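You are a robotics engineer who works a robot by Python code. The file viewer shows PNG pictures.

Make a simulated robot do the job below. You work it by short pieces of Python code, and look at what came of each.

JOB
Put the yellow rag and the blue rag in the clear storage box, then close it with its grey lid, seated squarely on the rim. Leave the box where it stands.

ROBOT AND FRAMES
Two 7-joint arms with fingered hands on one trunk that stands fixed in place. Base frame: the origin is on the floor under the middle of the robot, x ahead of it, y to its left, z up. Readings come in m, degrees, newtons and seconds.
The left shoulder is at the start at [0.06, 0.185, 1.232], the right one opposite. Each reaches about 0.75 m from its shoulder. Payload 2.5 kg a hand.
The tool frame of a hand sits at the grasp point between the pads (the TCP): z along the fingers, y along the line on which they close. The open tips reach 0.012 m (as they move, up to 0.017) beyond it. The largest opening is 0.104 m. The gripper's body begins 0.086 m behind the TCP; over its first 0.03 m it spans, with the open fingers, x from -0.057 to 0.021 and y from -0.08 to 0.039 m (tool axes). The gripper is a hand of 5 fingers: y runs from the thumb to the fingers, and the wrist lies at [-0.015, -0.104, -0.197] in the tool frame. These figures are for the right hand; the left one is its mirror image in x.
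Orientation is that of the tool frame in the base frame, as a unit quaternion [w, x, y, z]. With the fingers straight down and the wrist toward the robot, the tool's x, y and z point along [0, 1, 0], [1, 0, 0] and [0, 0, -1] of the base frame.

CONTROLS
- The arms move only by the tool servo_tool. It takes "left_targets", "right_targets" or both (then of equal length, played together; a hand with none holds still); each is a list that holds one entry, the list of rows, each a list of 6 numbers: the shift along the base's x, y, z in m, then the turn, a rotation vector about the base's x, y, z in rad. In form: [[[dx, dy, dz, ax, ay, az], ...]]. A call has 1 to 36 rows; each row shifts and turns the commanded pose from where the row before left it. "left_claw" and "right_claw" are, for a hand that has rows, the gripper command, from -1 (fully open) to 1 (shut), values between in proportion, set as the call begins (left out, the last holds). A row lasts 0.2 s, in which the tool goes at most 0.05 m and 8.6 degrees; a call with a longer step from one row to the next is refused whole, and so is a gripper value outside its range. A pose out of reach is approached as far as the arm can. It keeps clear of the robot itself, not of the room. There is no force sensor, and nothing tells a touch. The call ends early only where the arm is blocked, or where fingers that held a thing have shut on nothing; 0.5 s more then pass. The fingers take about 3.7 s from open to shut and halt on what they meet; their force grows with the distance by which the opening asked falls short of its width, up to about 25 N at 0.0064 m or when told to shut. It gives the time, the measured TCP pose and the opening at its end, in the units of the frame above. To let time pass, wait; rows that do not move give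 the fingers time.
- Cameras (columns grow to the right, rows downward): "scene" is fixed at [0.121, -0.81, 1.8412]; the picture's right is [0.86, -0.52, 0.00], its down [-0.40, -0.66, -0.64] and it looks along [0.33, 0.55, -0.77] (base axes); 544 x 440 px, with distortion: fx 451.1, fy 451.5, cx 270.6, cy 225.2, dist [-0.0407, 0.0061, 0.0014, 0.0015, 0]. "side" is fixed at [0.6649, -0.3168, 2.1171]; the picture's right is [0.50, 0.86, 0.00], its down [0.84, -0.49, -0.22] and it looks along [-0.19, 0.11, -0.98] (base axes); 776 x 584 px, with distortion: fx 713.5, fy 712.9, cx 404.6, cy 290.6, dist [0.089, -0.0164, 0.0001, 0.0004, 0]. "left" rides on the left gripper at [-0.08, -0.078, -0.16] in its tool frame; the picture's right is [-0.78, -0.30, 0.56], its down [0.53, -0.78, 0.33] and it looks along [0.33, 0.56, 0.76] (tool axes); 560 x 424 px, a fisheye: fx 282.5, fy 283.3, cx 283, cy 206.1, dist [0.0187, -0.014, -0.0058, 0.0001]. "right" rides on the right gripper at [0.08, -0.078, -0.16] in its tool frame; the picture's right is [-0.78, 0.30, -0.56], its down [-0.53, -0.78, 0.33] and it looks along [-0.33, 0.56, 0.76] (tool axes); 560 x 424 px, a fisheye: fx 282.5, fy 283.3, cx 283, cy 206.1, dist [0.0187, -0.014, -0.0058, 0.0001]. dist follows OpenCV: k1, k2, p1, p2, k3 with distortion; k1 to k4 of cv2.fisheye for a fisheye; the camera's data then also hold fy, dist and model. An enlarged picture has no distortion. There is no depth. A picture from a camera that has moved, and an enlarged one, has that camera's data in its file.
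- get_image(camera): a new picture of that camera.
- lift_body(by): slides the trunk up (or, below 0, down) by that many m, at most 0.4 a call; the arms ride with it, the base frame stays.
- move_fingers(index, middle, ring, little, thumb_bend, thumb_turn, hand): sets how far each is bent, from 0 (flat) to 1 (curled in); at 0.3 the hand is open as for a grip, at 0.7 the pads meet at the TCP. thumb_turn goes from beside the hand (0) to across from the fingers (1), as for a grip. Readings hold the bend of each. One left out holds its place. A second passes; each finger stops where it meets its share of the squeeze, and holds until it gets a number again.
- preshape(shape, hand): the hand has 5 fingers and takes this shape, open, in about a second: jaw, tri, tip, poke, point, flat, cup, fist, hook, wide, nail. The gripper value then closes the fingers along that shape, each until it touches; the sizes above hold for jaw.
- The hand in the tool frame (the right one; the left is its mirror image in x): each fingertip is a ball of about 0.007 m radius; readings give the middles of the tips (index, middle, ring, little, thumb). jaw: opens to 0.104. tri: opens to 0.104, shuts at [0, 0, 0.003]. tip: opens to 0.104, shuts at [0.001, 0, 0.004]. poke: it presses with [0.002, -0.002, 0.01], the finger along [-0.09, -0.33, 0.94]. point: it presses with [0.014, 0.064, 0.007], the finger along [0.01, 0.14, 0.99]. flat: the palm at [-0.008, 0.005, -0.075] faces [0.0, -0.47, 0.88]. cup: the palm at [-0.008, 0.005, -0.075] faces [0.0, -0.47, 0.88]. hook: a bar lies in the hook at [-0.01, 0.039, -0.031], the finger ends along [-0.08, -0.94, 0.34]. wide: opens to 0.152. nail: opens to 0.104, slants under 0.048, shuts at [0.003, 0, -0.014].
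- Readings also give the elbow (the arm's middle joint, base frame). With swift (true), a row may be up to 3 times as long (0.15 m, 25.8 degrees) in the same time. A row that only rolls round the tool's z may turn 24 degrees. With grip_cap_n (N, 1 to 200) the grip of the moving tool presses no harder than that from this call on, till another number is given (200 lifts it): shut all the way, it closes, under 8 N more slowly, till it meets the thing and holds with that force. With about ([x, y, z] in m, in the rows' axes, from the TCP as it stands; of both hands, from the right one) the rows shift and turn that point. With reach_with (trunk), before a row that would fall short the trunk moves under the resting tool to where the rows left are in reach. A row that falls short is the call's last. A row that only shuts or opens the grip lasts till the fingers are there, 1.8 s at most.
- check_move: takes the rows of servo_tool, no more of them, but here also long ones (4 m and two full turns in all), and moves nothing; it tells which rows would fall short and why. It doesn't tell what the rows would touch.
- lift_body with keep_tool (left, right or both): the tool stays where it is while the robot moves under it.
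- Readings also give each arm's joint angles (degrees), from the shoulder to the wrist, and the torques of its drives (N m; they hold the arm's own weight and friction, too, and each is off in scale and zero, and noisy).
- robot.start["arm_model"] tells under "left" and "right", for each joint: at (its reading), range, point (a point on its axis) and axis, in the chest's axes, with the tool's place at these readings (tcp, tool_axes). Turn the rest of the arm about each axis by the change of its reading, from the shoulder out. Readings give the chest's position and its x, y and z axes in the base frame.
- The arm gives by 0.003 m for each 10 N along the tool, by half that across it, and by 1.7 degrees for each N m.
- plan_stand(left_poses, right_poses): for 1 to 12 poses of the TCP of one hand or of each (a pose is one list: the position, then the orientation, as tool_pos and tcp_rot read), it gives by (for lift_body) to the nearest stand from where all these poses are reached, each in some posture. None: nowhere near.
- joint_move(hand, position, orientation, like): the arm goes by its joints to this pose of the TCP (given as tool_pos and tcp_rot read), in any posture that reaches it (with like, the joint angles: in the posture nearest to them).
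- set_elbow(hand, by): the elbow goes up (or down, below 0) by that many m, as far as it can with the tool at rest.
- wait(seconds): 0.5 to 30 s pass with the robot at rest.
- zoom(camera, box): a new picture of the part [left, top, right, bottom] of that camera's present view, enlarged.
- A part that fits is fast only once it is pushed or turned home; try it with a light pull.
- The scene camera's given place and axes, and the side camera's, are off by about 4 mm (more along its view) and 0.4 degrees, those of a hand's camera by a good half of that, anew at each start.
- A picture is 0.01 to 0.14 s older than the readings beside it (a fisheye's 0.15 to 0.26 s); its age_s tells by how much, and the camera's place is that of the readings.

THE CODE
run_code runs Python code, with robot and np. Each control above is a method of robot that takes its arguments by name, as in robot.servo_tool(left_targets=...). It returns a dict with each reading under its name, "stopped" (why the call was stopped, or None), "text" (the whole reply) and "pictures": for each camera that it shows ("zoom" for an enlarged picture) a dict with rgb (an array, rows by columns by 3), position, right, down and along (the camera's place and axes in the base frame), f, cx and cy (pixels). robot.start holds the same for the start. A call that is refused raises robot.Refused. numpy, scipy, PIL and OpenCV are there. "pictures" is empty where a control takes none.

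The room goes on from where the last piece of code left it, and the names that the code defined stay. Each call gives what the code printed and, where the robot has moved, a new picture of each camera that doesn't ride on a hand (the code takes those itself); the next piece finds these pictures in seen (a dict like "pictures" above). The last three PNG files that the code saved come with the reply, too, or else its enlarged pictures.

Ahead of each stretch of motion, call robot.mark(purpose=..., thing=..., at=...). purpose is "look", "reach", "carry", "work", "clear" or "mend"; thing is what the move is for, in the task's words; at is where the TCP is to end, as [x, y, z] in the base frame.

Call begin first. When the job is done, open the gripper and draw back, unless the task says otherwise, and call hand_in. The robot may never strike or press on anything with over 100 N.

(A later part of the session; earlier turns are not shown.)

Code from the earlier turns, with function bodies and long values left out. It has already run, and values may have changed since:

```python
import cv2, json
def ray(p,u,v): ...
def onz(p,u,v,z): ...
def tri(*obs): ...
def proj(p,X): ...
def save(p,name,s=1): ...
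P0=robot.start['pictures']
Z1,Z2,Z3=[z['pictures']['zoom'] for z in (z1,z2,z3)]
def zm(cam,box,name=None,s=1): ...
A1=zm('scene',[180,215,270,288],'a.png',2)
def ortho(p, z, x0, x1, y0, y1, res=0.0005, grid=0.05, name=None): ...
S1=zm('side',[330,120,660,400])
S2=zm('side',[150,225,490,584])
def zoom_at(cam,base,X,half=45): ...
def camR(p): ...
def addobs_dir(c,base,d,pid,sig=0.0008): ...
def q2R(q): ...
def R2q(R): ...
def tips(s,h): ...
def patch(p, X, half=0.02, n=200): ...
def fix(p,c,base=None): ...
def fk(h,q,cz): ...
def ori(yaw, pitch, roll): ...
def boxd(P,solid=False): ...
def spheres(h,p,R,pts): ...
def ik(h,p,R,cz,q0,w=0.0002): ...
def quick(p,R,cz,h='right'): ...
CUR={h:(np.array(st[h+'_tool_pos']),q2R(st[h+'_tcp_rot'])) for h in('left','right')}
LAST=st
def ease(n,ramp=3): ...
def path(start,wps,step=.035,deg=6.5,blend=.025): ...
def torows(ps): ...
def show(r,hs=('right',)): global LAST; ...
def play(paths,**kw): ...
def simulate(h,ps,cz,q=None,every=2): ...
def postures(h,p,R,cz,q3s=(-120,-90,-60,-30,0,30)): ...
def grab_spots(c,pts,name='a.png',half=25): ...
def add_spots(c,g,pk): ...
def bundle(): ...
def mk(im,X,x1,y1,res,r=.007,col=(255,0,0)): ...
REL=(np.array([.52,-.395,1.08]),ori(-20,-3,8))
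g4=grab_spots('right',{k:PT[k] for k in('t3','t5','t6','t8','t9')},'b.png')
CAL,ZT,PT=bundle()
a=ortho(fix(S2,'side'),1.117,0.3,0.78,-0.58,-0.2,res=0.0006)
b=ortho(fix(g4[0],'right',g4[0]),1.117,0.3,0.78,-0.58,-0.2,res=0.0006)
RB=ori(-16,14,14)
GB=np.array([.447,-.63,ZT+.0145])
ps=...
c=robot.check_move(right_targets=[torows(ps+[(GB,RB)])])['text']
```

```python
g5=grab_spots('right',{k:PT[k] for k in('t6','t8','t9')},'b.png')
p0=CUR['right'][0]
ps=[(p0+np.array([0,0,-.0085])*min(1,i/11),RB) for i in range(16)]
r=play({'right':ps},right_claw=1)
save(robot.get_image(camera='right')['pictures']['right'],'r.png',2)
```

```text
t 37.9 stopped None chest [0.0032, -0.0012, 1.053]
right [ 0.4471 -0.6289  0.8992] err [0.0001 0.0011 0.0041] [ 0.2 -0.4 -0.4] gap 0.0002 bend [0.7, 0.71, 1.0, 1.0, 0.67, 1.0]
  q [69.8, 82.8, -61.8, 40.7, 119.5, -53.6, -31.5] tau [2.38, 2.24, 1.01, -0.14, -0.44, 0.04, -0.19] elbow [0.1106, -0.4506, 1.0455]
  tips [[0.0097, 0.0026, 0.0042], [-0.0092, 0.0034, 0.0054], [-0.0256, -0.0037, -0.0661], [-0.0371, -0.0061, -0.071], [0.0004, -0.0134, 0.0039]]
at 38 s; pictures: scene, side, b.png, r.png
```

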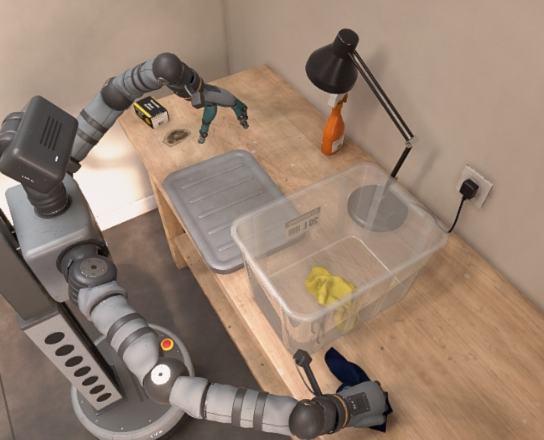

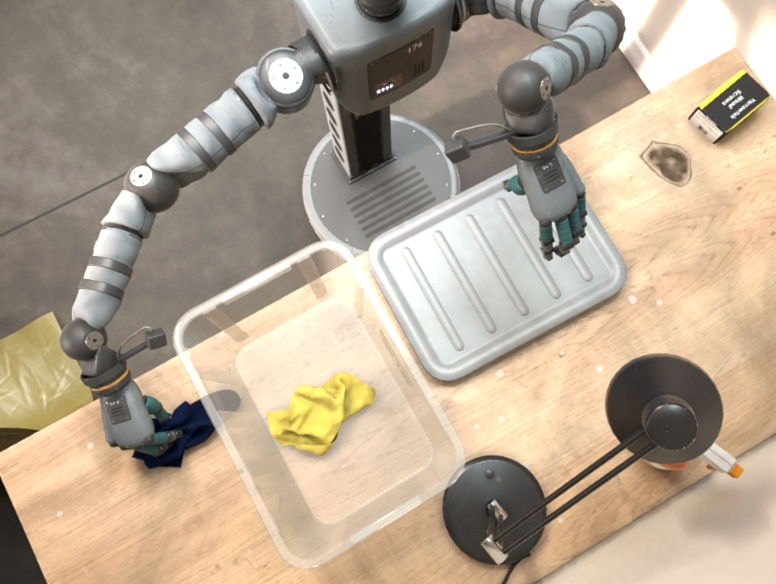

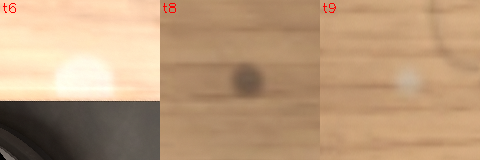

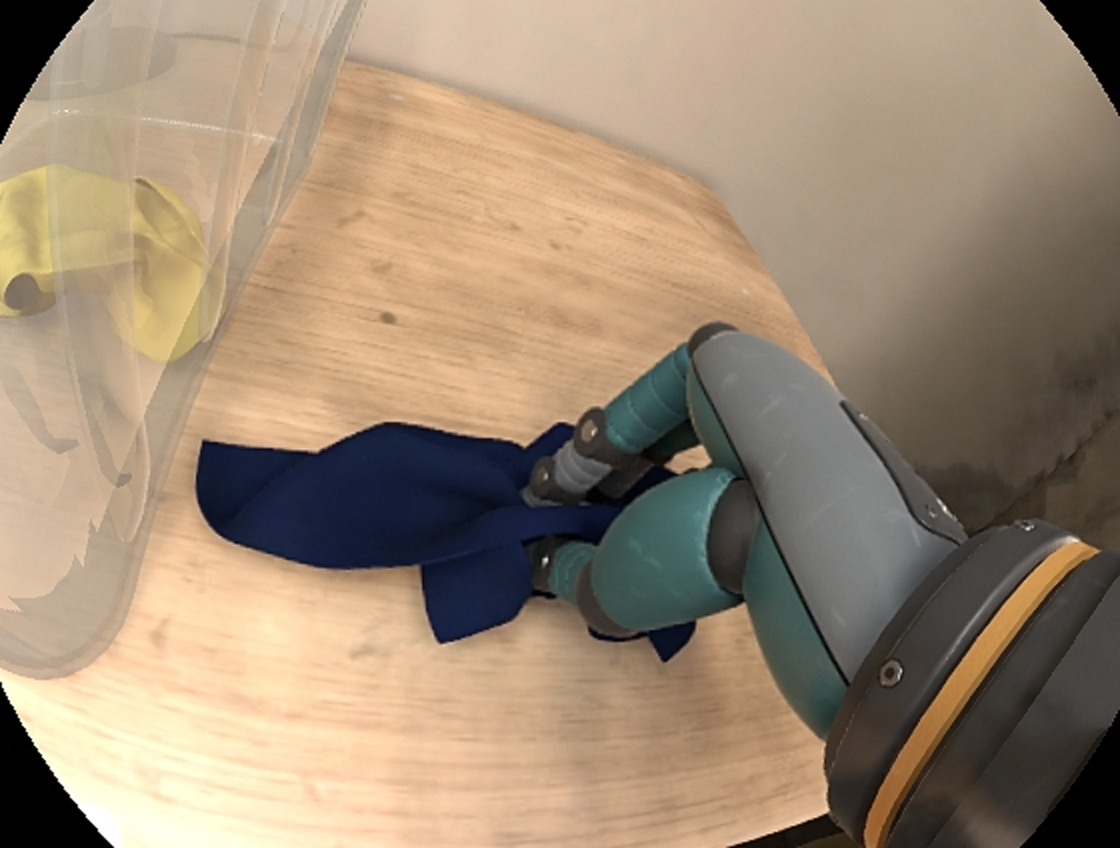

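```python
add_spots('right',g5,{'t6':(85,85),'t8':(247,80),'t9':(407,81)})
REL=(np.array([.50,-.40,1.07]),ori(-20,-3,6))
ps=path(CUR['right'],[([.435,-.65,1.03],ori(-18,22,15)),([.44,-.635,1.32],ori(-26,50,15)),([.50,-.42,1.32],ori(-22,42,10)),([.503,-.402,1.19],ori(-20,17,8)),REL],step=.036,blend=.035);simulate('right',ps,1.053,every=3)
c=robot.check_move(right_targets=[torows(ps)])['text'];print(len(ps),c);assert 'every row' in c
assert min(quick(p,R,1.053)[2] for p,R in ps)>.024
robot.mark(purpose='carry',thing='blue rag',at=REL[0].tolist())
r=play({'right':ps})
save(robot.get_image(camera='right')['pictures']['right'],'r.png',2)
```

```text
0 [ 0.447 -0.63   0.895] [ 71.  81. -62.  37. 119. -55. -33.] e0.000 L0.511 arm0.110 hand0.035 [ 0.12 -0.45  1.04]
3 [ 0.442 -0.638  0.95 ] [ 80.  82. -59.  39. 110. -59. -28.] e0.000 L0.509 arm0.109 hand0.030 [ 0.11 -0.45  1.05]
6 [ 0.436 -0.648  1.053] [ 99.  80. -54.  39.  91. -67. -21.] e0.000 L0.509 arm0.122 hand0.066 [ 0.12 -0.45  1.07]
9 [ 0.437 -0.643  1.157] [114.  77. -52.  44.  76. -68. -12.] e0.000 L0.502 arm0.135 hand0.129 [ 0.12 -0.44  1.09]
12 [ 0.439 -0.637  1.261] [129.  68. -52.  40.  62. -67.  -8.] e0.000 L0.508 arm0.146 hand0.191 [ 0.14 -0.43  1.14]
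15 [ 0.453 -0.589  1.318] [131.  63. -54.  48.  55. -68.   4.] e0.000 L0.496 arm0.141 hand0.217 [ 0.15 -0.42  1.15]
18 [ 0.48 -0.49  1.32] [127.  61. -57.  65.  52. -77.  20.] e0.000 L0.464 arm0.126 hand0.219 [ 0.17 -0.41  1.15]
21 [ 0.5   -0.419  1.288] [125.  56. -59.  71.  54. -86.  28.] e0.000 L0.450 arm0.109 hand0.208 [ 0.19 -0.4   1.16]
24 [ 0.502 -0.404  1.194] [118.  58. -61.  71.  63. -94.  27.] e0.000 L0.450 arm0.091 hand0.138 [ 0.19 -0.41  1.14]
27 [ 0.501 -0.4    1.096] [109.  60. -63.  69.  70. -97.  26.] e0.000 L0.455 arm0.053 hand0.053 [ 0.2  -0.41  1.11]
29 [ 0.5  -0.4   1.07] [107.  59. -64.  68.  72. -97.  25.] e0.000 L0.458 arm0.039 hand0.039 [ 0.2  -0.41  1.11]
30 every row is in reach
right fingertips at the last pose, as now bent (base frame): [[0.504, -0.392, 1.067], [0.499, -0.409, 1.064], [0.488, -0.43, 1.133], [0.483, -0.441, 1.137], [0.487, -0.395, 1.067]]
t 44.3 stopped None chest [0.0037, -0.0012, 1.0527]
right [ 0.4985 -0.4     1.0692] err [-0.0015  0.     -0.0008] [ 0.1 -0.1 -0.2] gap 0.0002 bend [0.71, 0.71, 1.0, 1.0, 0.68, 1.0]
  q [107.3, 60.5, -64.3, 70.2, 72.1, -98.2, 26.2] tau [8.82, -2.38, 3.63, 0.76, -0.15, 0.63, -0.03] elbow [0.1972, -0.4123, 1.1042]
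  tips [[0.0085, 0.0006, 0.0036], [-0.0082, 0.0026, 0.0054], [-0.0256, -0.0037, -0.0661], [-0.0371, -0.0061, -0.071], [-0.0007, -0.0112, 0.0026]]
at 45 s; pictures: scene, side, r.png
```

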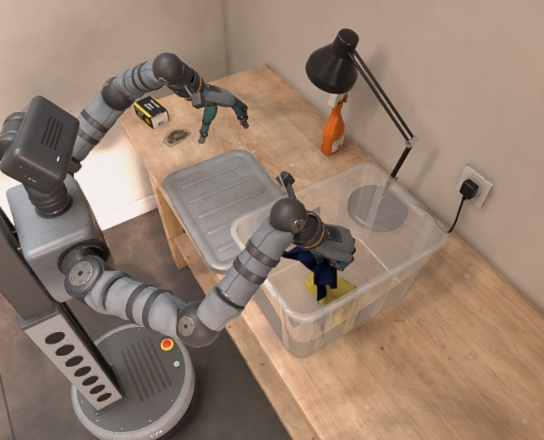

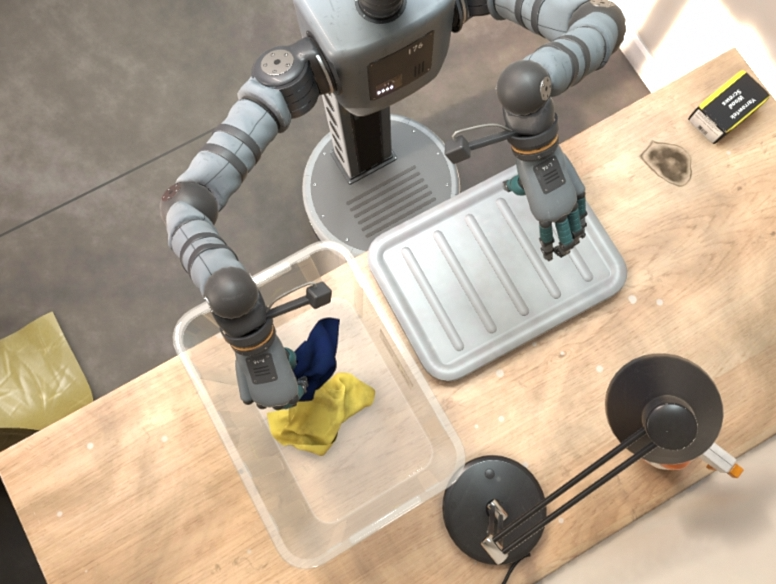

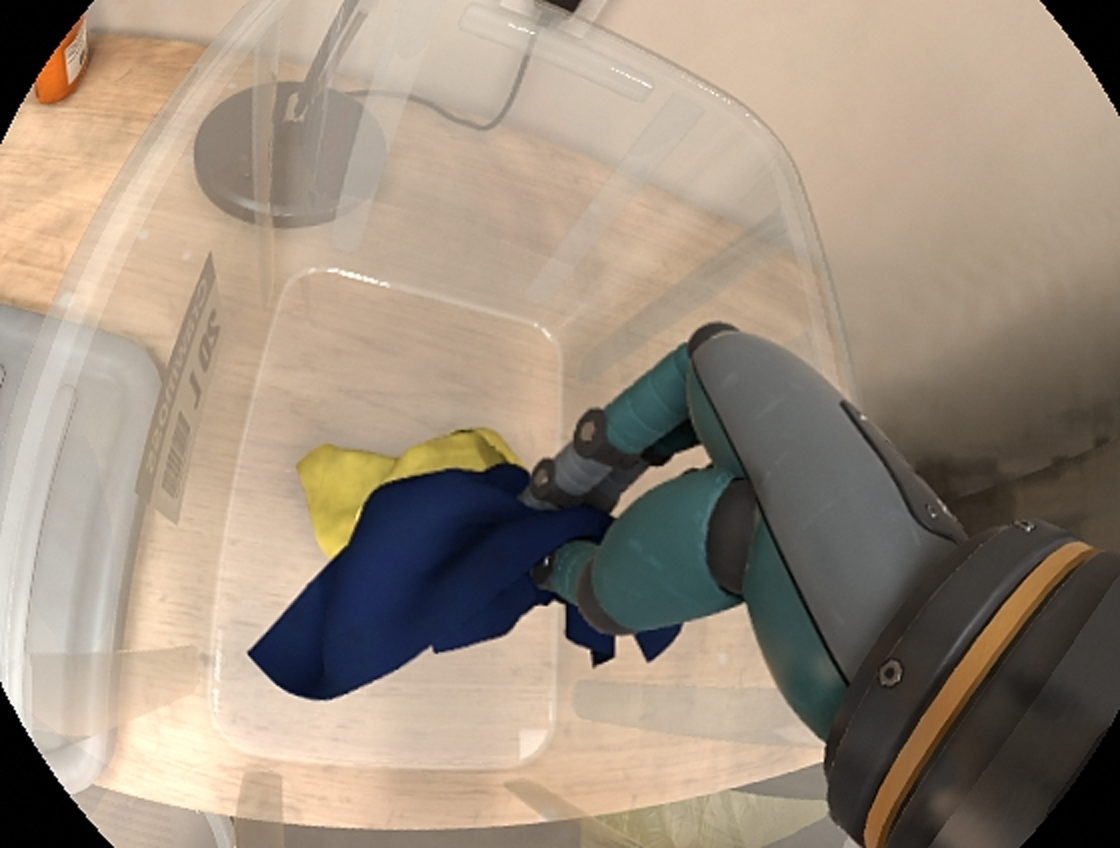

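```python
robot.mark(purpose='clear',thing='blue rag',at=REL[0].tolist())
r=play({'right':[CUR['right']]*2},right_claw=0.0)
CAL,ZT,PT=bundle()
fS=fix(P0['side'],'side');fC=fix(P0['scene'],'scene')
bL=robot.get_image(camera='left')['pictures']['left']
a=ortho(fix(S1,'side'),0.897,0.28,0.66,-0.26,0.22,res=0.0005,name='a.png')
# skirt profile from the scene camera: vertical plane of the right short side
fA1=fix(A1,'scene')
for nm,(u,v) in {'bottom':(720,655),'top':(710,598),'bottom2':(770,636)}.items(): print(nm,onz(fA1,u/2,v/2,ZT))
yb=onz(fA1,720/2,655/2,ZT)[1];o,d=ray(fA1,710/2,598/2);print('skirt top',o+d*(yb-o[1])/d[1])
fZ1=fix(Z1,'side');fZ2=fix(Z2,'scene')
print(tri((fZ1,457,118),(fZ2,140,157)),tri((fZ1,443,394),(fZ2,363,168)))
save(robot.get_image(camera='right')['pictures']['right'],'r.png',2)
zm('left',[400,130,500,215],'l.png',2);
```

```text
t 45.8 stopped None chest [0.0037, -0.0012, 1.0527]
right [ 0.4985 -0.4     1.0696] err [-0.0015  0.     -0.0004] [ 0.1 -0.1 -0.2] gap 0.0527 bend [0.5, 0.5, 0.95, 0.96, 0.49, 1.0]
  q [107.4, 60.5, -64.3, 70.2, 72.1, -98.2, 26.2] tau [8.25, -3.06, 3.39, 0.67, -0.19, 0.66, -0.01] elbow [0.1972, -0.4123, 1.1042]
  tips [[0.0101, 0.0329, 0.0039], [-0.0094, 0.0334, 0.0043], [-0.0251, -0.0077, -0.056], [-0.0357, -0.0081, -0.0623], [-0.0002, -0.0345, 0.003]]
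cost 20.520957458651246 n 303 table 0.8804678447242118 +- 0.0013068244657156228
side [ 0.0001 -0.0019  0.0002] [-0.1476  0.1551 -0.1043]
scene [-0.0019  0.0006  0.0047] [-0.1161 -0.1498  0.1997]
left [-0.0018  0.002  -0.0012] [-0.1128  0.1027  0.0761]
right [-0.0011 -0.0035 -0.0025] [0.1867 0.2051 0.0364]
bottom [ 0.3856 -0.2088  0.8805]
top [ 0.3908 -0.1949  0.8805]
bottom2 [ 0.397  -0.2101  0.8805]
skirt top [ 0.3847 -0.2088  0.9023]
(array([0.3748, 0.1192, 0.9015]), [0.0001, 0.0001]) (array([ 0.5678, -0.0163,  0.9006]), [0.0009, 0.0009])
at 46 s; pictures: scene, side, a.png, r.png, l.png
```

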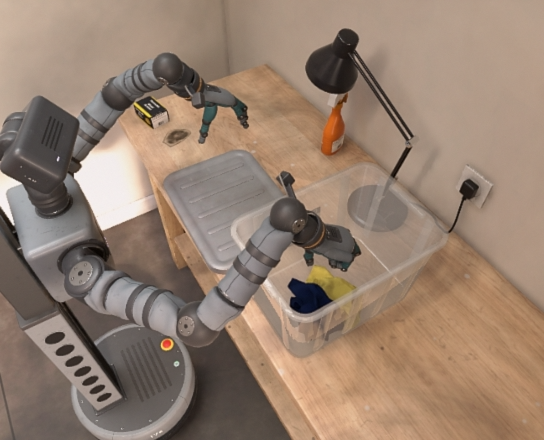

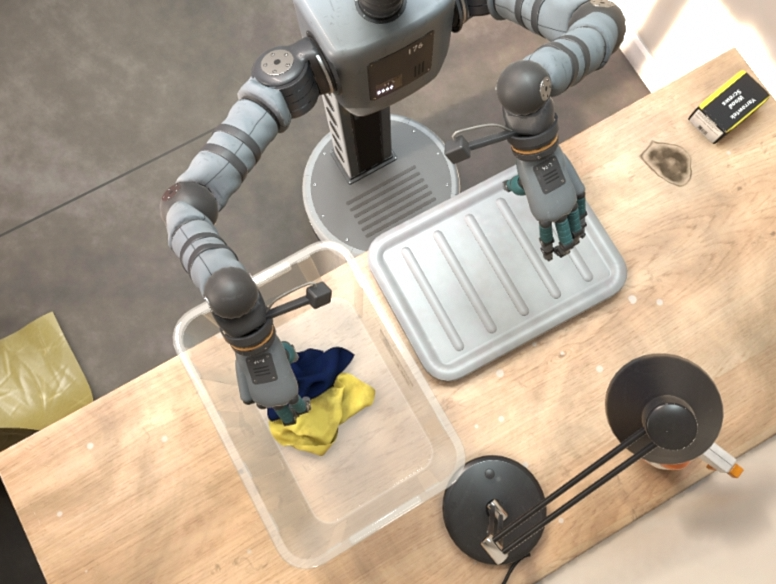

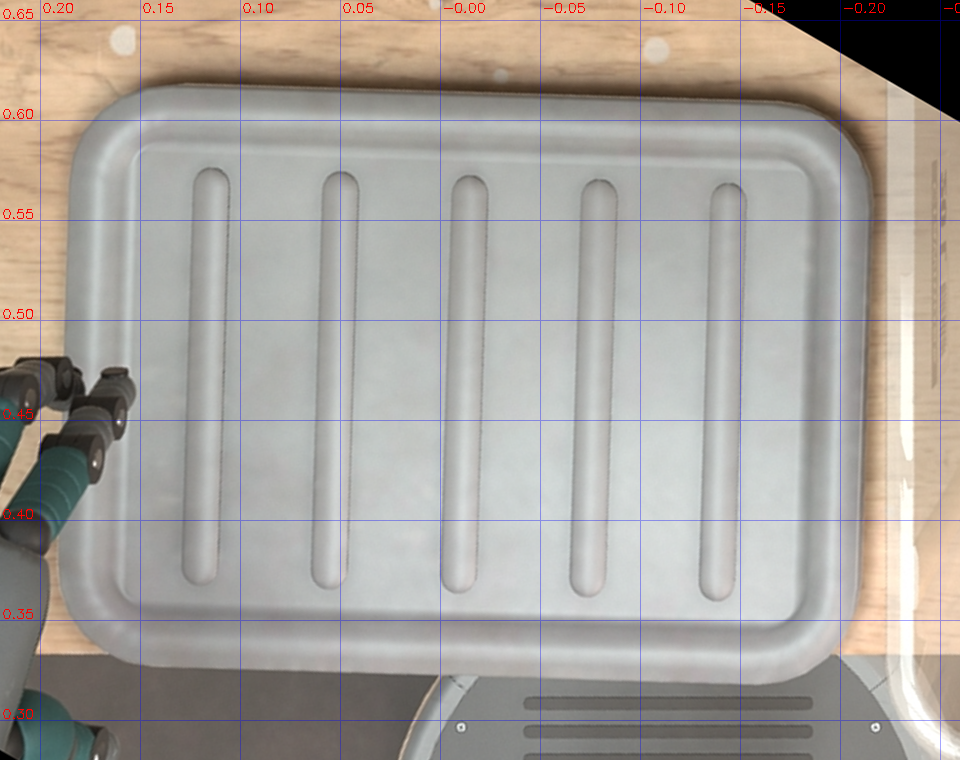

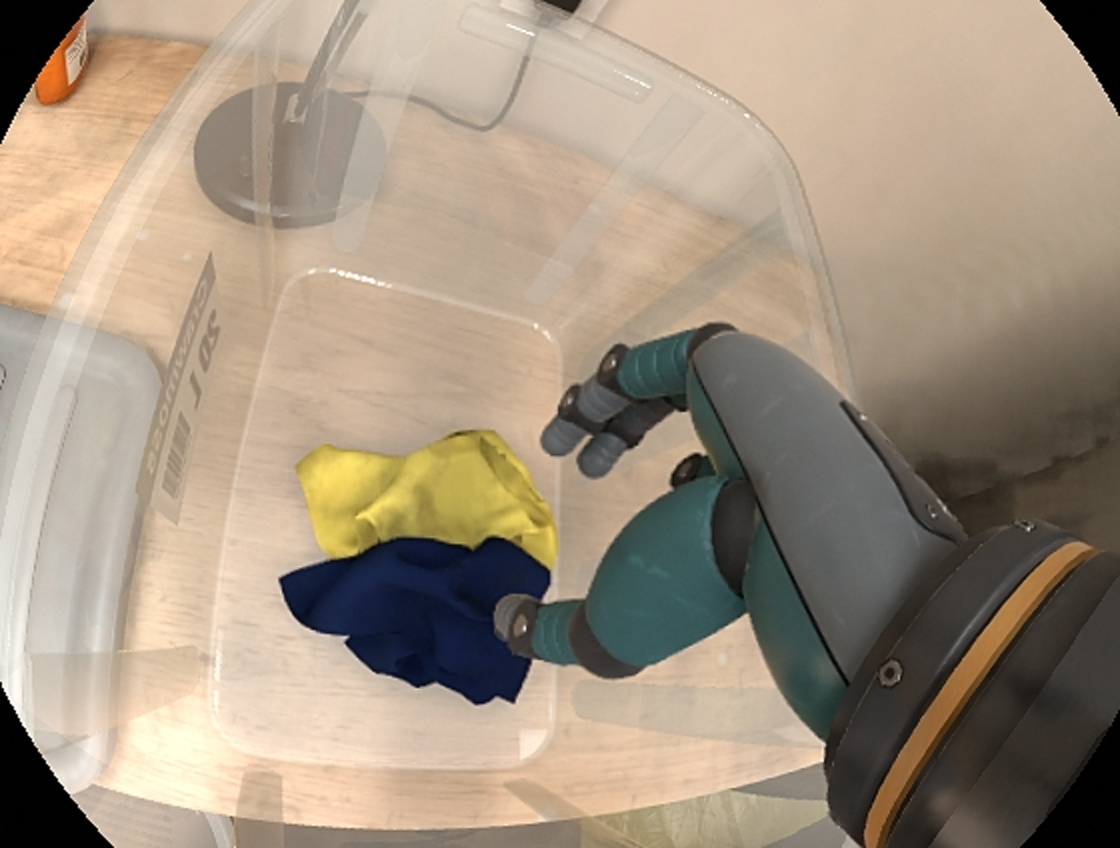

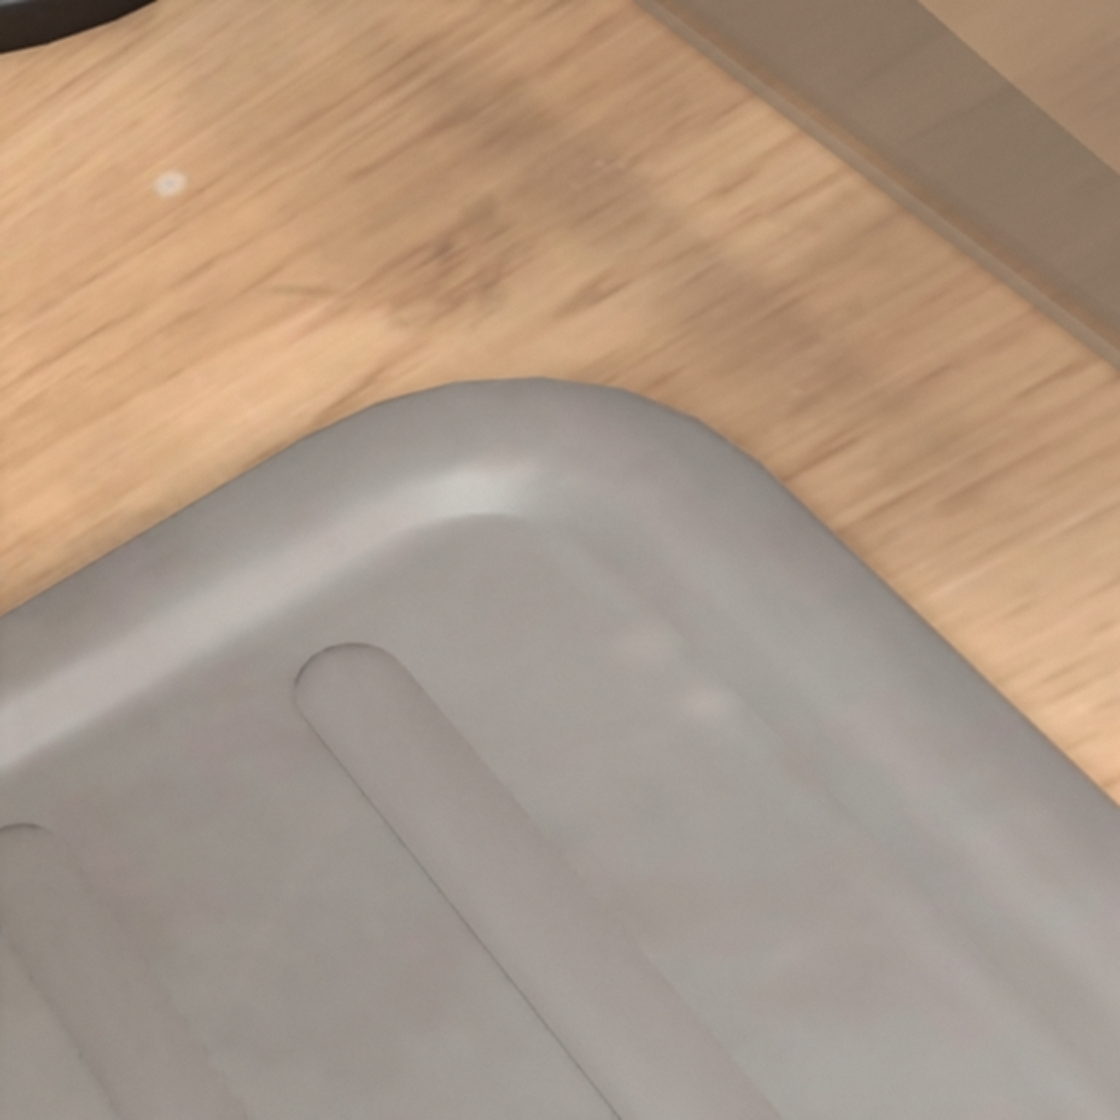

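```python
robot.mark(purpose='reach',thing='grey lid',at=[.56,-.04,.90])
r=robot.move_fingers(hand='left',index=.3,middle=.95,ring=.95,little=.95,thumb_bend=.08,thumb_turn=1.0);show(r,('left',))
HL1=zm('scene',[175,70,275,150],'a.png',2)
HL2=zm('side',[480,140,620,280],'b.png',1.3)
save(robot.get_image(camera='left')['pictures']['left'],'l.png',2)
```

```text
t 47.8 stopped None chest [0.0037, -0.0011, 1.0527]
left [0.4743 0.0062 1.1383] err [-0.0001  0.001   0.0001] [-0.1  0.1  0. ] gap 0.1199 bend [0.3, 0.83, 0.8, 0.77, 0.05, 0.96]
  q [119.8, 11.3, -67.9, 72.5, 76.4, -107.3, 57.9] tau [10.32, 0.75, 4.02, -1.93, -0.53, 0.32, 0.06] elbow [0.2884, 0.2202, 1.1871]
  tips [[-0.0057, 0.0586, 0.0033], [0.0108, -0.0122, -0.0226], [0.025, -0.014, -0.0196], [0.0341, -0.0102, -0.0192], [-0.0004, -0.0754, -0.0059]]
at 48 s; pictures: scene, side, a.png, b.png, l.png
```

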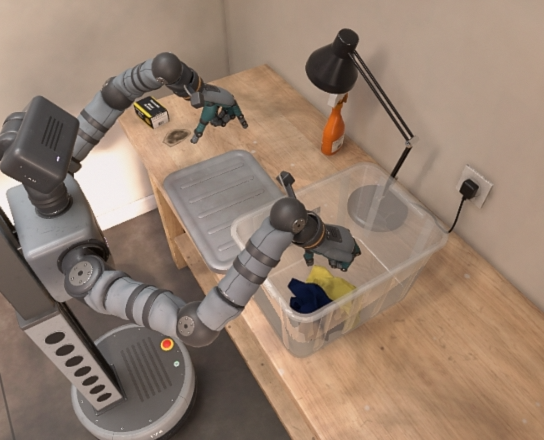

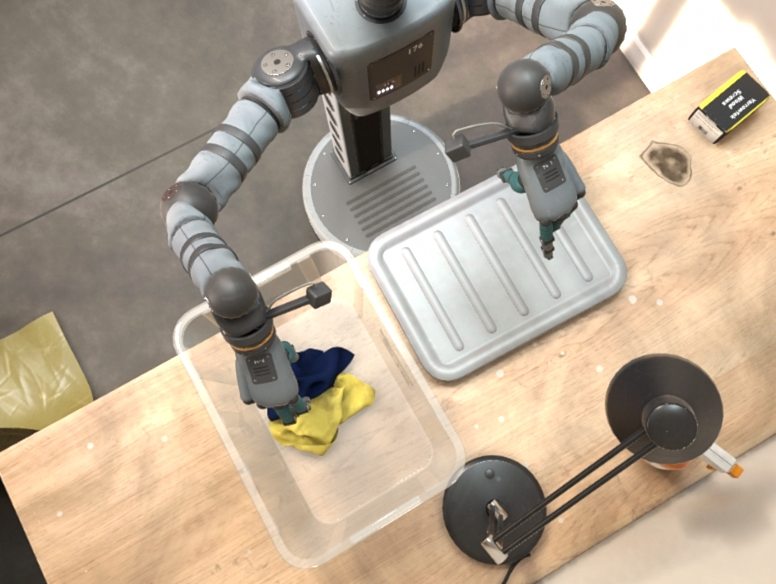

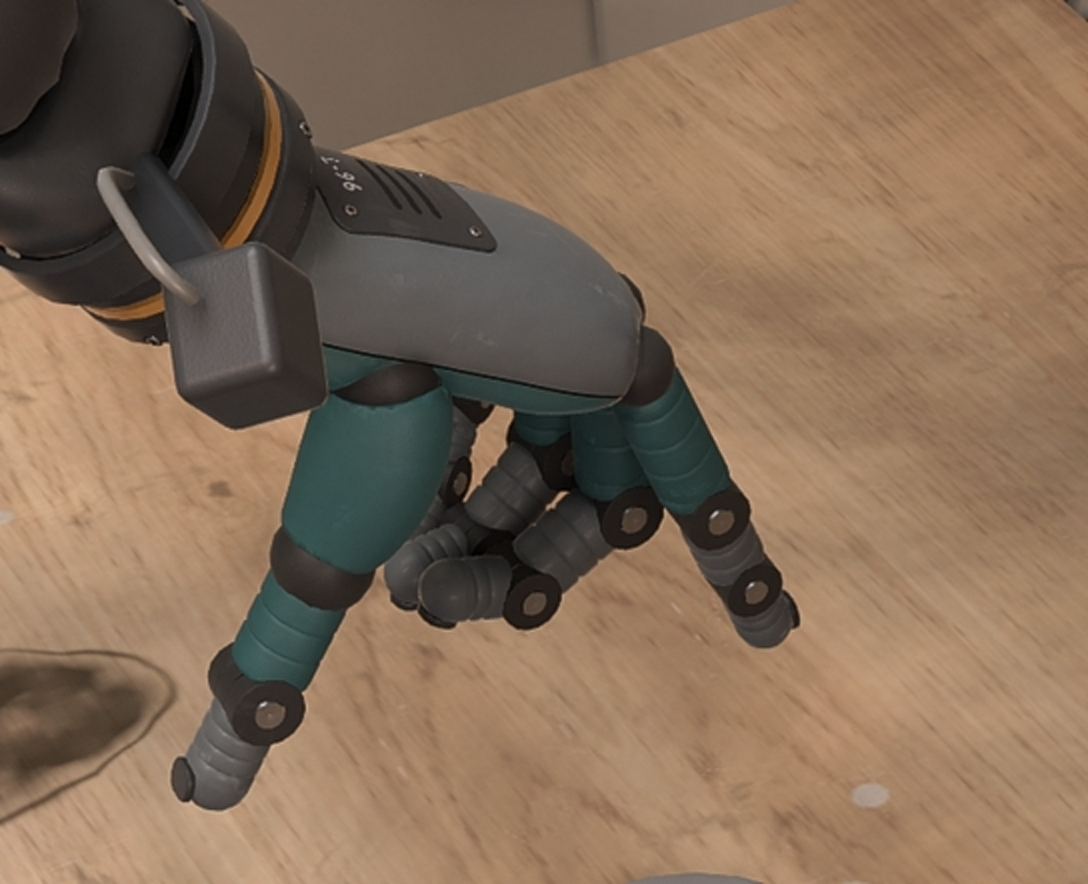

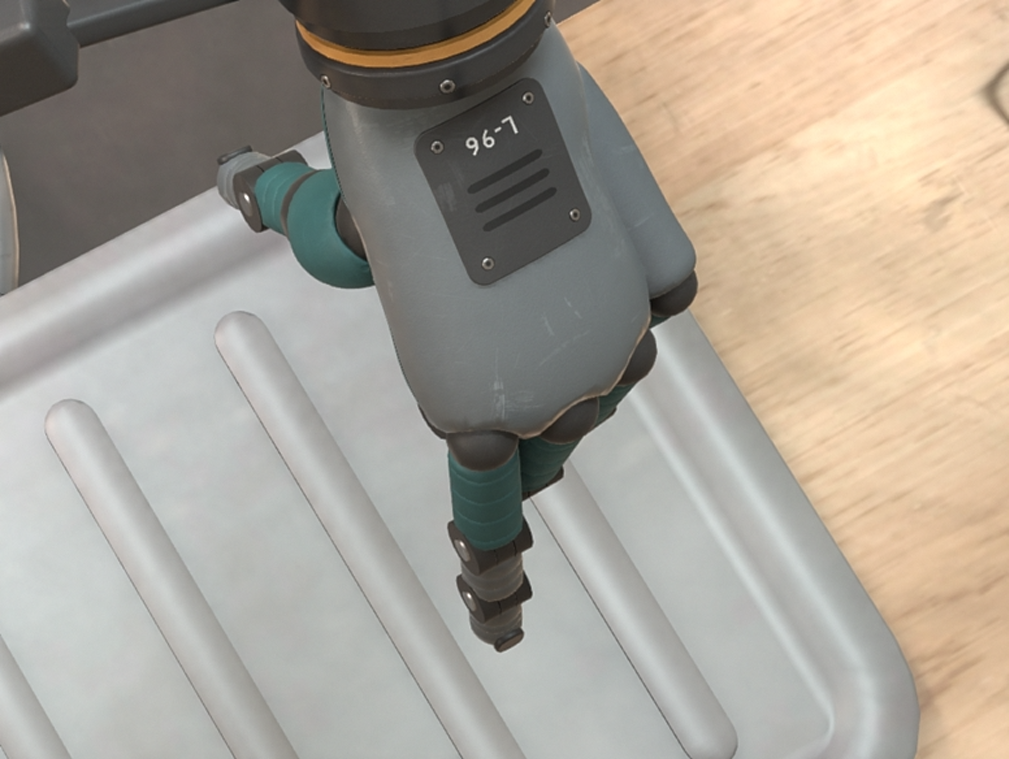

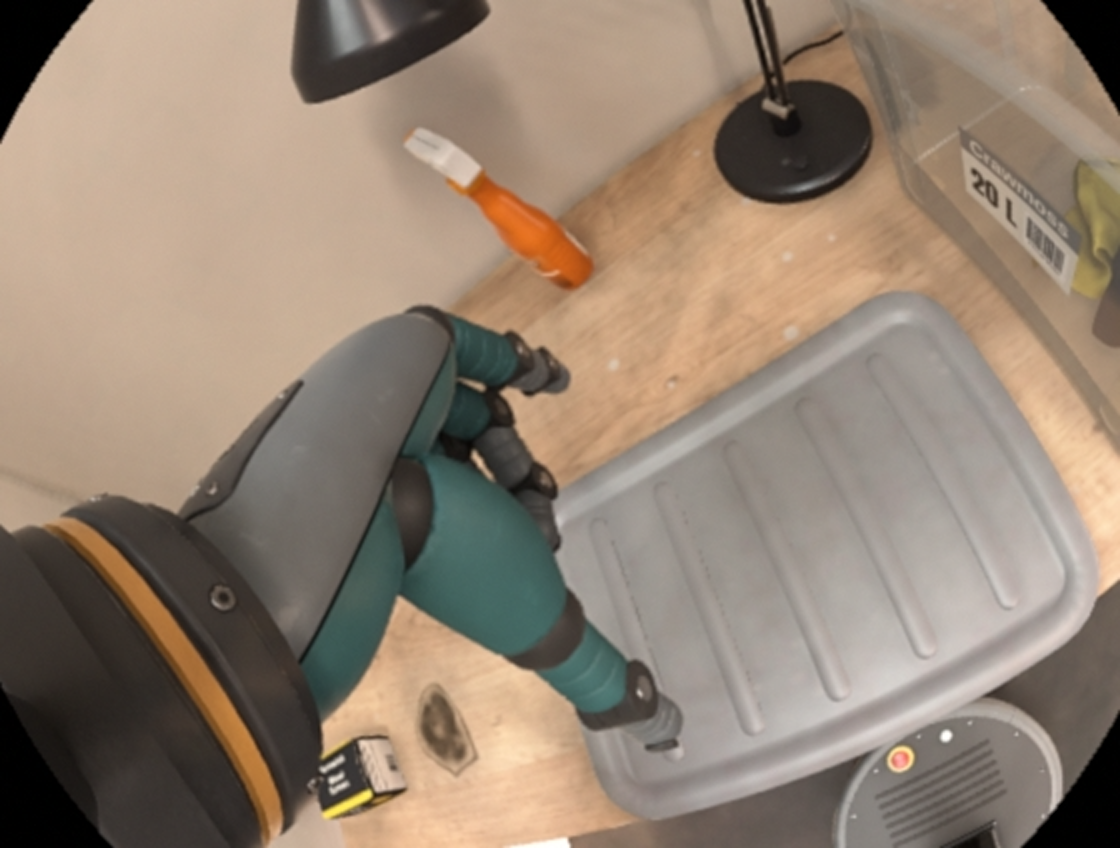

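```python
print(r['text'])
r2=robot.get_image(camera='left');print(r2['text']);print(r2.keys())
def overlay(p,c,pts,name,s=2):
    im=cv2.resize(p['rgb'],None,fx=s,fy=s,interpolation=cv2.INTER_CUBIC);q=fix(p,c)
    for X in pts:
        uv=(proj(q,X)[0]+.5)*s-.5;cv2.circle(im,tuple(int(a) for a in uv),int(s*.007*q['f']/((X-q['position'])@q['along'])),(255,0,0),1)
    save(im,name)
overlay(zm('scene',[175,70,275,150]),'scene',tips(r,'left'),'a.png')
```

```text
clock: 47.8
left_tool_pos: [0.4743, 0.0062, 1.1383]
left_tcp_rot: [0.0, 0.707, 0.707, -0.001]
left_finger_gap: 0.1199
left_shape: fingers
left_bend: [0.3, 0.83, 0.8, 0.77, 0.05, 0.96]
left_fingertips: [[-0.0057, 0.0586, 0.0033], [0.0108, -0.0122, -0.0226], [0.025, -0.014, -0.0196], [0.0341, -0.0102, -0.0192], [-0.0004, -0.0754, -0.0059]]
left_joint angles: [119.8, 11.3, -67.9, 72.5, 76.4, -107.3, 57.9]
left_joint torques: [10.32, 0.75, 4.02, -1.93, -0.53, 0.32, 0.06]
left_elbow: [0.2884, 0.2202, 1.1871]
right_tool_pos: [0.4985, -0.3999, 1.0696]
right_tcp_rot: [-0.052, 0.818, 0.572, 0.029]
right_finger_gap: 0.0528
right_shape: tri
right_bend: [0.5, 0.5, 0.95, 0.96, 0.49, 1.0]
right_fingertips: [[0.0101, 0.0329, 0.0039], [-0.0094, 0.0334, 0.0043], [-0.0251, -0.0077, -0.056], [-0.0357, -0.0081, -0.0623], [-0.0002, -0.0345, 0.003]]
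right_joint angles: [107.4, 60.5, -64.3, 70.2, 72.1, -98.2, 26.2]
right_joint torques: [8.21, -2.72, 3.44, 0.51, -0.18, 0.67, -0.02]
right_elbow: [0.1972, -0.4123, 1.1042]
trunk travel left (down, up): [-0.607, 0.243]
chest position: [0.0037, -0.0011, 1.0527]
chest axes: [[1.0, 0.0, -0.0039], [0.0, 1.0, 0.0018], [0.0039, -0.0018, 1.0]]
taken
dict_keys(['stopped', 'text', 'taken', 'pictures'])
at 48 s; pictures: a.png
```

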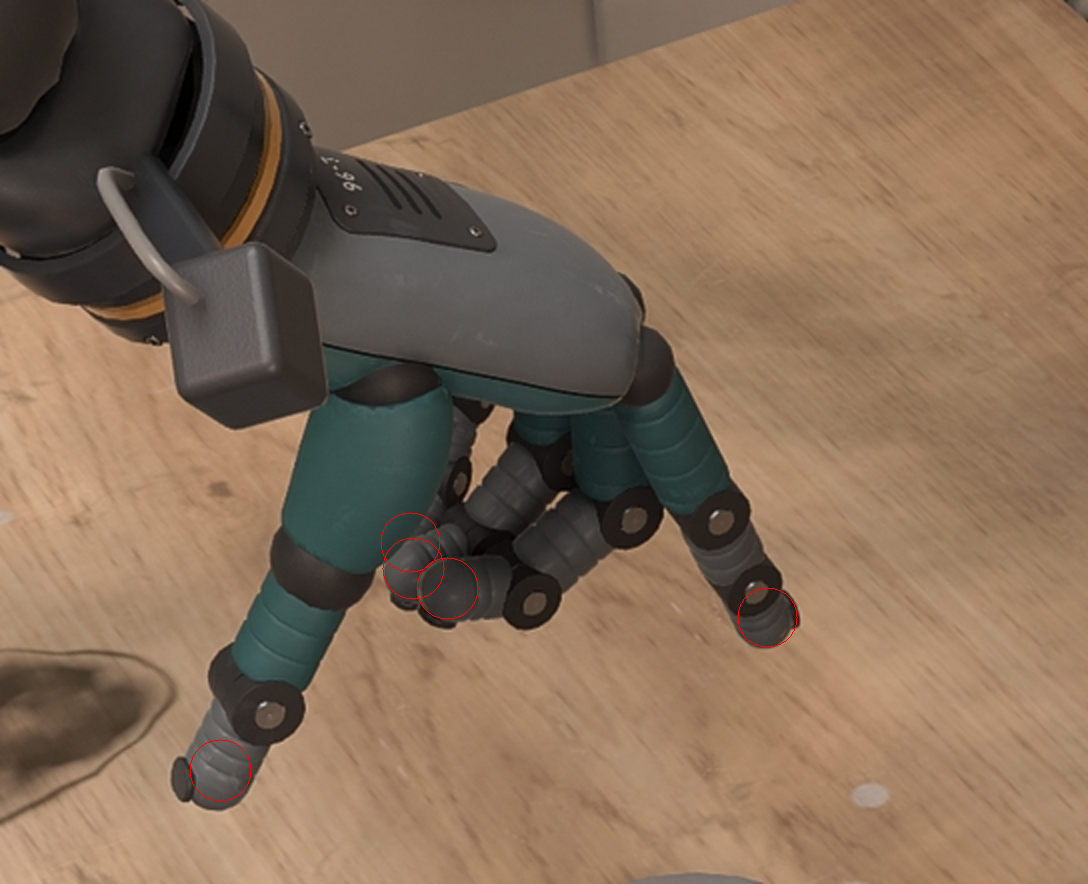

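```python
r=robot.preshape(shape='tip',hand='left');show(r,('left',))
r=robot.preshape(shape='tip',hand='right');show(r,('left','right'))
HL1=zm('scene',[175,70,275,150]);overlay(HL1,'scene',tips(r,'left'),'a.png')
bL=robot.get_image(camera='left')['pictures']['left'];HL3=zm('left',[190,140,350,360],'l.png',2)
```

```text
t 48.7 stopped None chest [0.0037, -0.0012, 1.0527]
left [0.4745 0.0067 1.1381] err [ 0.0001  0.0015 -0.0001] [0.1 0.1 0. ] gap 0.1012 bend [0.31, 0.93, 0.94, 0.95, 0.32, 0.97]
  q [119.7, 11.4, -67.9, 72.6, 76.4, -107.3, 57.8] tau [9.86, 1.59, 3.95, -1.37, -0.56, 0.43, 0.03] elbow [0.2884, 0.2202, 1.1871]
  tips [[-0.0015, 0.0575, 0.0037], [0.0087, -0.0057, -0.0467], [0.0237, -0.0099, -0.0541], [0.0359, -0.011, -0.0587], [0.0004, -0.0606, 0.0014]]
t 49.6 stopped None chest [0.0037, -0.0012, 1.0527]
left [0.473  0.007  1.1398] err [-0.0014  0.0018  0.0016] [0. 0. 0.] gap 0.1015 bend [0.3, 0.93, 0.95, 0.96, 0.32, 0.98]
  q [119.7, 11.4, -67.9, 72.6, 76.4, -107.3, 57.8] tau [9.83, 1.16, 3.84, -1.46, -0.58, 0.41, 0.05] elbow [0.2884, 0.2202, 1.1871]
  tips [[-0.0007, 0.0579, 0.0016], [0.0089, -0.0049, -0.0469], [0.0247, -0.0064, -0.0551], [0.0355, -0.0081, -0.061], [0.0, -0.0589, 0.0024]]
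right [ 0.4985 -0.4     1.0696] err [-0.0015  0.     -0.0004] [ 0.1 -0.1 -0.2] gap 0.0954 bend [0.32, 0.91, 0.95, 0.96, 0.33, 0.97]
  q [107.4, 60.5, -64.3, 70.2, 72.1, -98.2, 26.2] tau [8.22, -2.82, 3.38, 0.51, -0.19, 0.65, -0.01] elbow [0.1972, -0.4123, 1.1042]
  tips [[0.0012, 0.0549, 0.0041], [-0.0092, -0.0041, -0.0436], [-0.0251, -0.0077, -0.056], [-0.0357, -0.0081, -0.0623], [0.0005, -0.0591, 0.0023]]
at 51 s; pictures: scene, side, a.png, l.png
```

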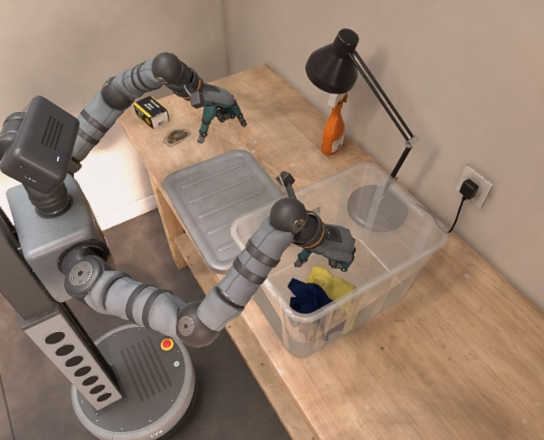

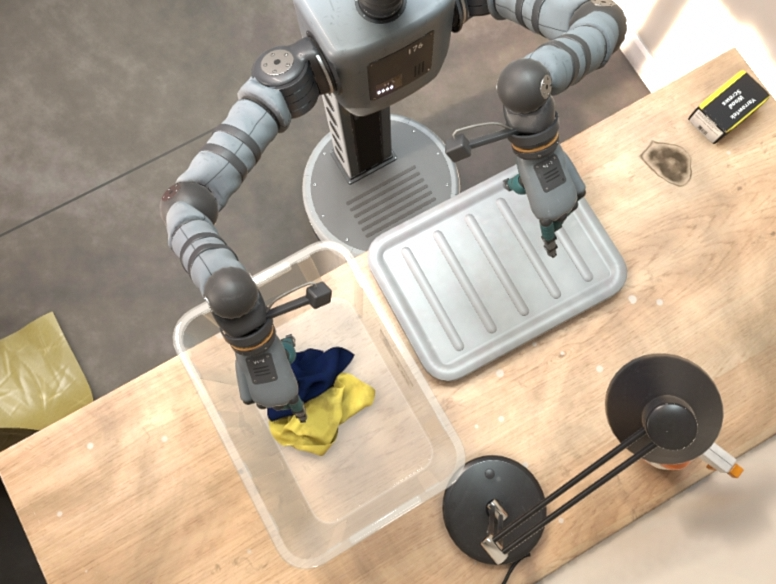

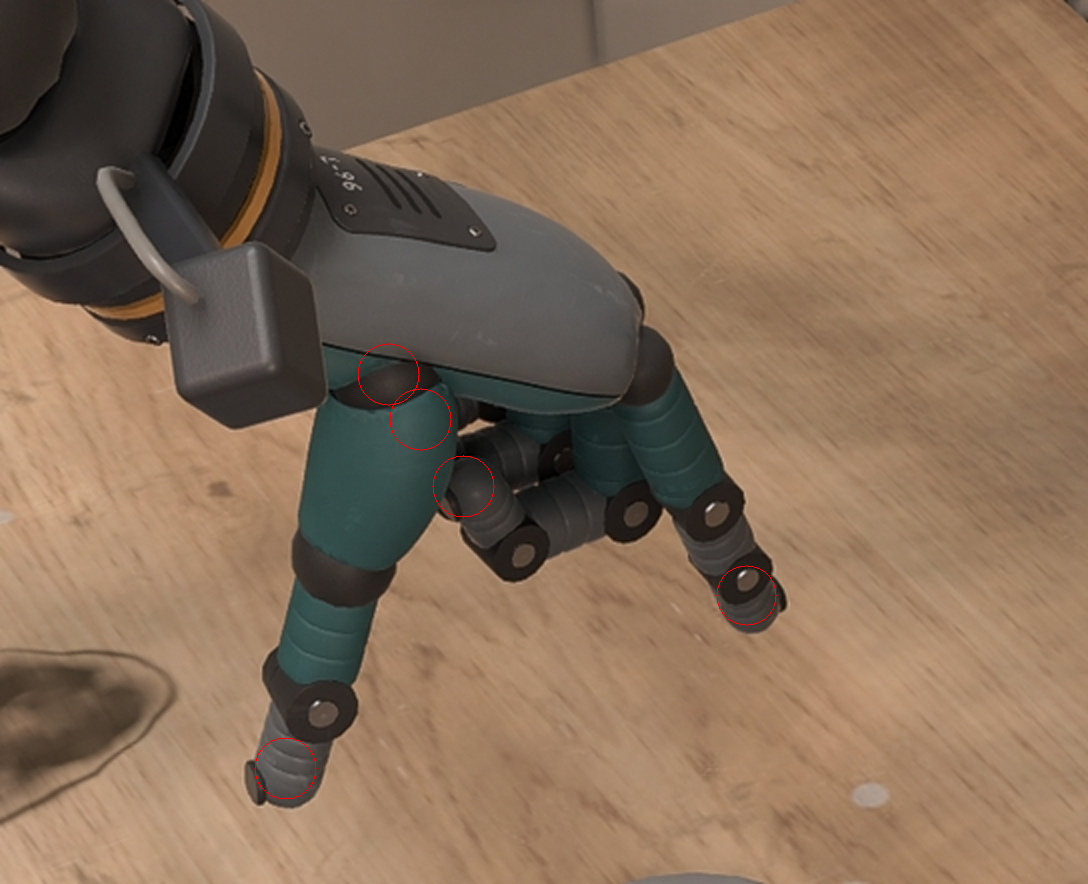

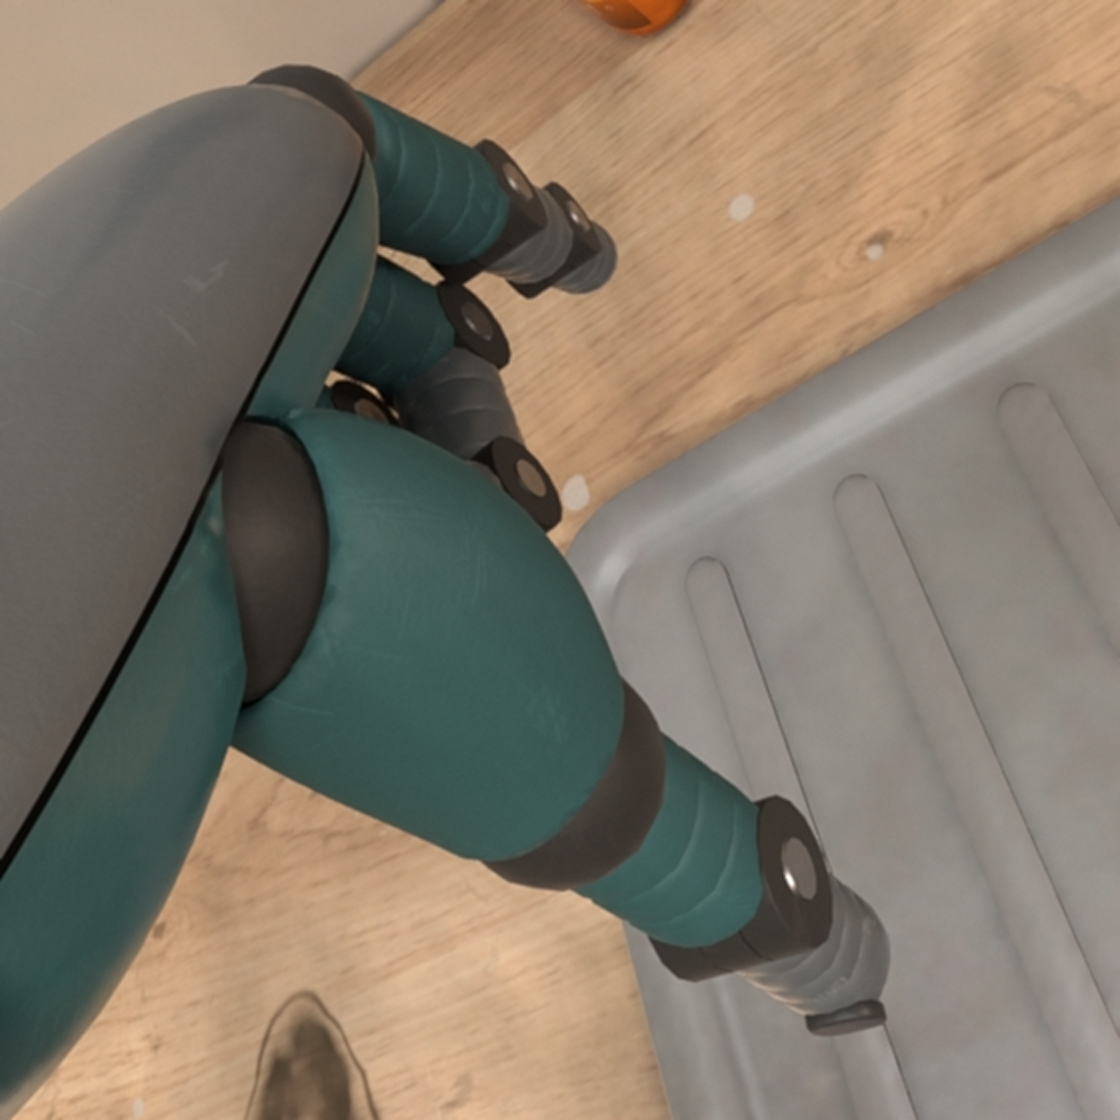

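```python
fa=fix(HL1,'scene');fb=fix(HL3,'left',bL);pl=np.array(LAST['left_tool_pos']);Rl=q2R(LAST['left_tcp_rot'])
for nm,a,b in(('iPIP',(716,512),(515,181)),('iDIP',(748,579),(577,213)),('tIP',(323,713),(801,868)),('mPIP',(636,513),(479,320)),('mDIP',(522,552),(532,477)),('itip',(750,603),(579,256)),('ttip',(285,777),(832,955))):
    X,e=tri((fa,(a[0]-.5)/2,(a[1]-.5)/2),(fb,(b[0]-.5)/2,(b[1]-.5)/2));print(nm,Rl.T@(X-pl),e)
# lamp shade lower rim
fL=fix(P0['left'],'left');fL2=fix(bL,'left',bL);fR=fix(P0['right'],'right')
ims=[]
for p in(fS,fC,fL2):
    im=p['rgb'].copy()
    for a in np.arange(0,6.28,.2):
        uv=proj(p,[.783+.074*np.cos(a),-.024+.074*np.sin(a),1.205])[0];cv2.circle(im,tuple(int(x) for x in uv),1,(255,0,0),-1)
    ims.append(cv2.resize(im,(560,424)))
save(np.hstack(ims),'a.png')
print('chest front',tri((fS,382,90),(fC,96,222)))
```

```text
iPIP [-0.0164  0.0436 -0.0367] [0.0004, 0.0004]
iDIP [-0.0132  0.0521 -0.0132] [0.0003, 0.0003]
tIP [-0.0139 -0.0526 -0.0203] [0.0006, 0.0006]
mPIP [-0.0005  0.0315 -0.031 ] [0.0005, 0.0005]
mDIP [-0.004   0.0016 -0.0348] [0.0003, 0.0003]
itip [-0.0039  0.0569  0.0015] [0.0003, 0.0003]
ttip [-0.003  -0.0594  0.0023] [0.0008, 0.0008]
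chest front (array([ 0.1325, -0.046 ,  1.0503]), [0.0191, 0.0191])
at 51 s; pictures: a.png
```

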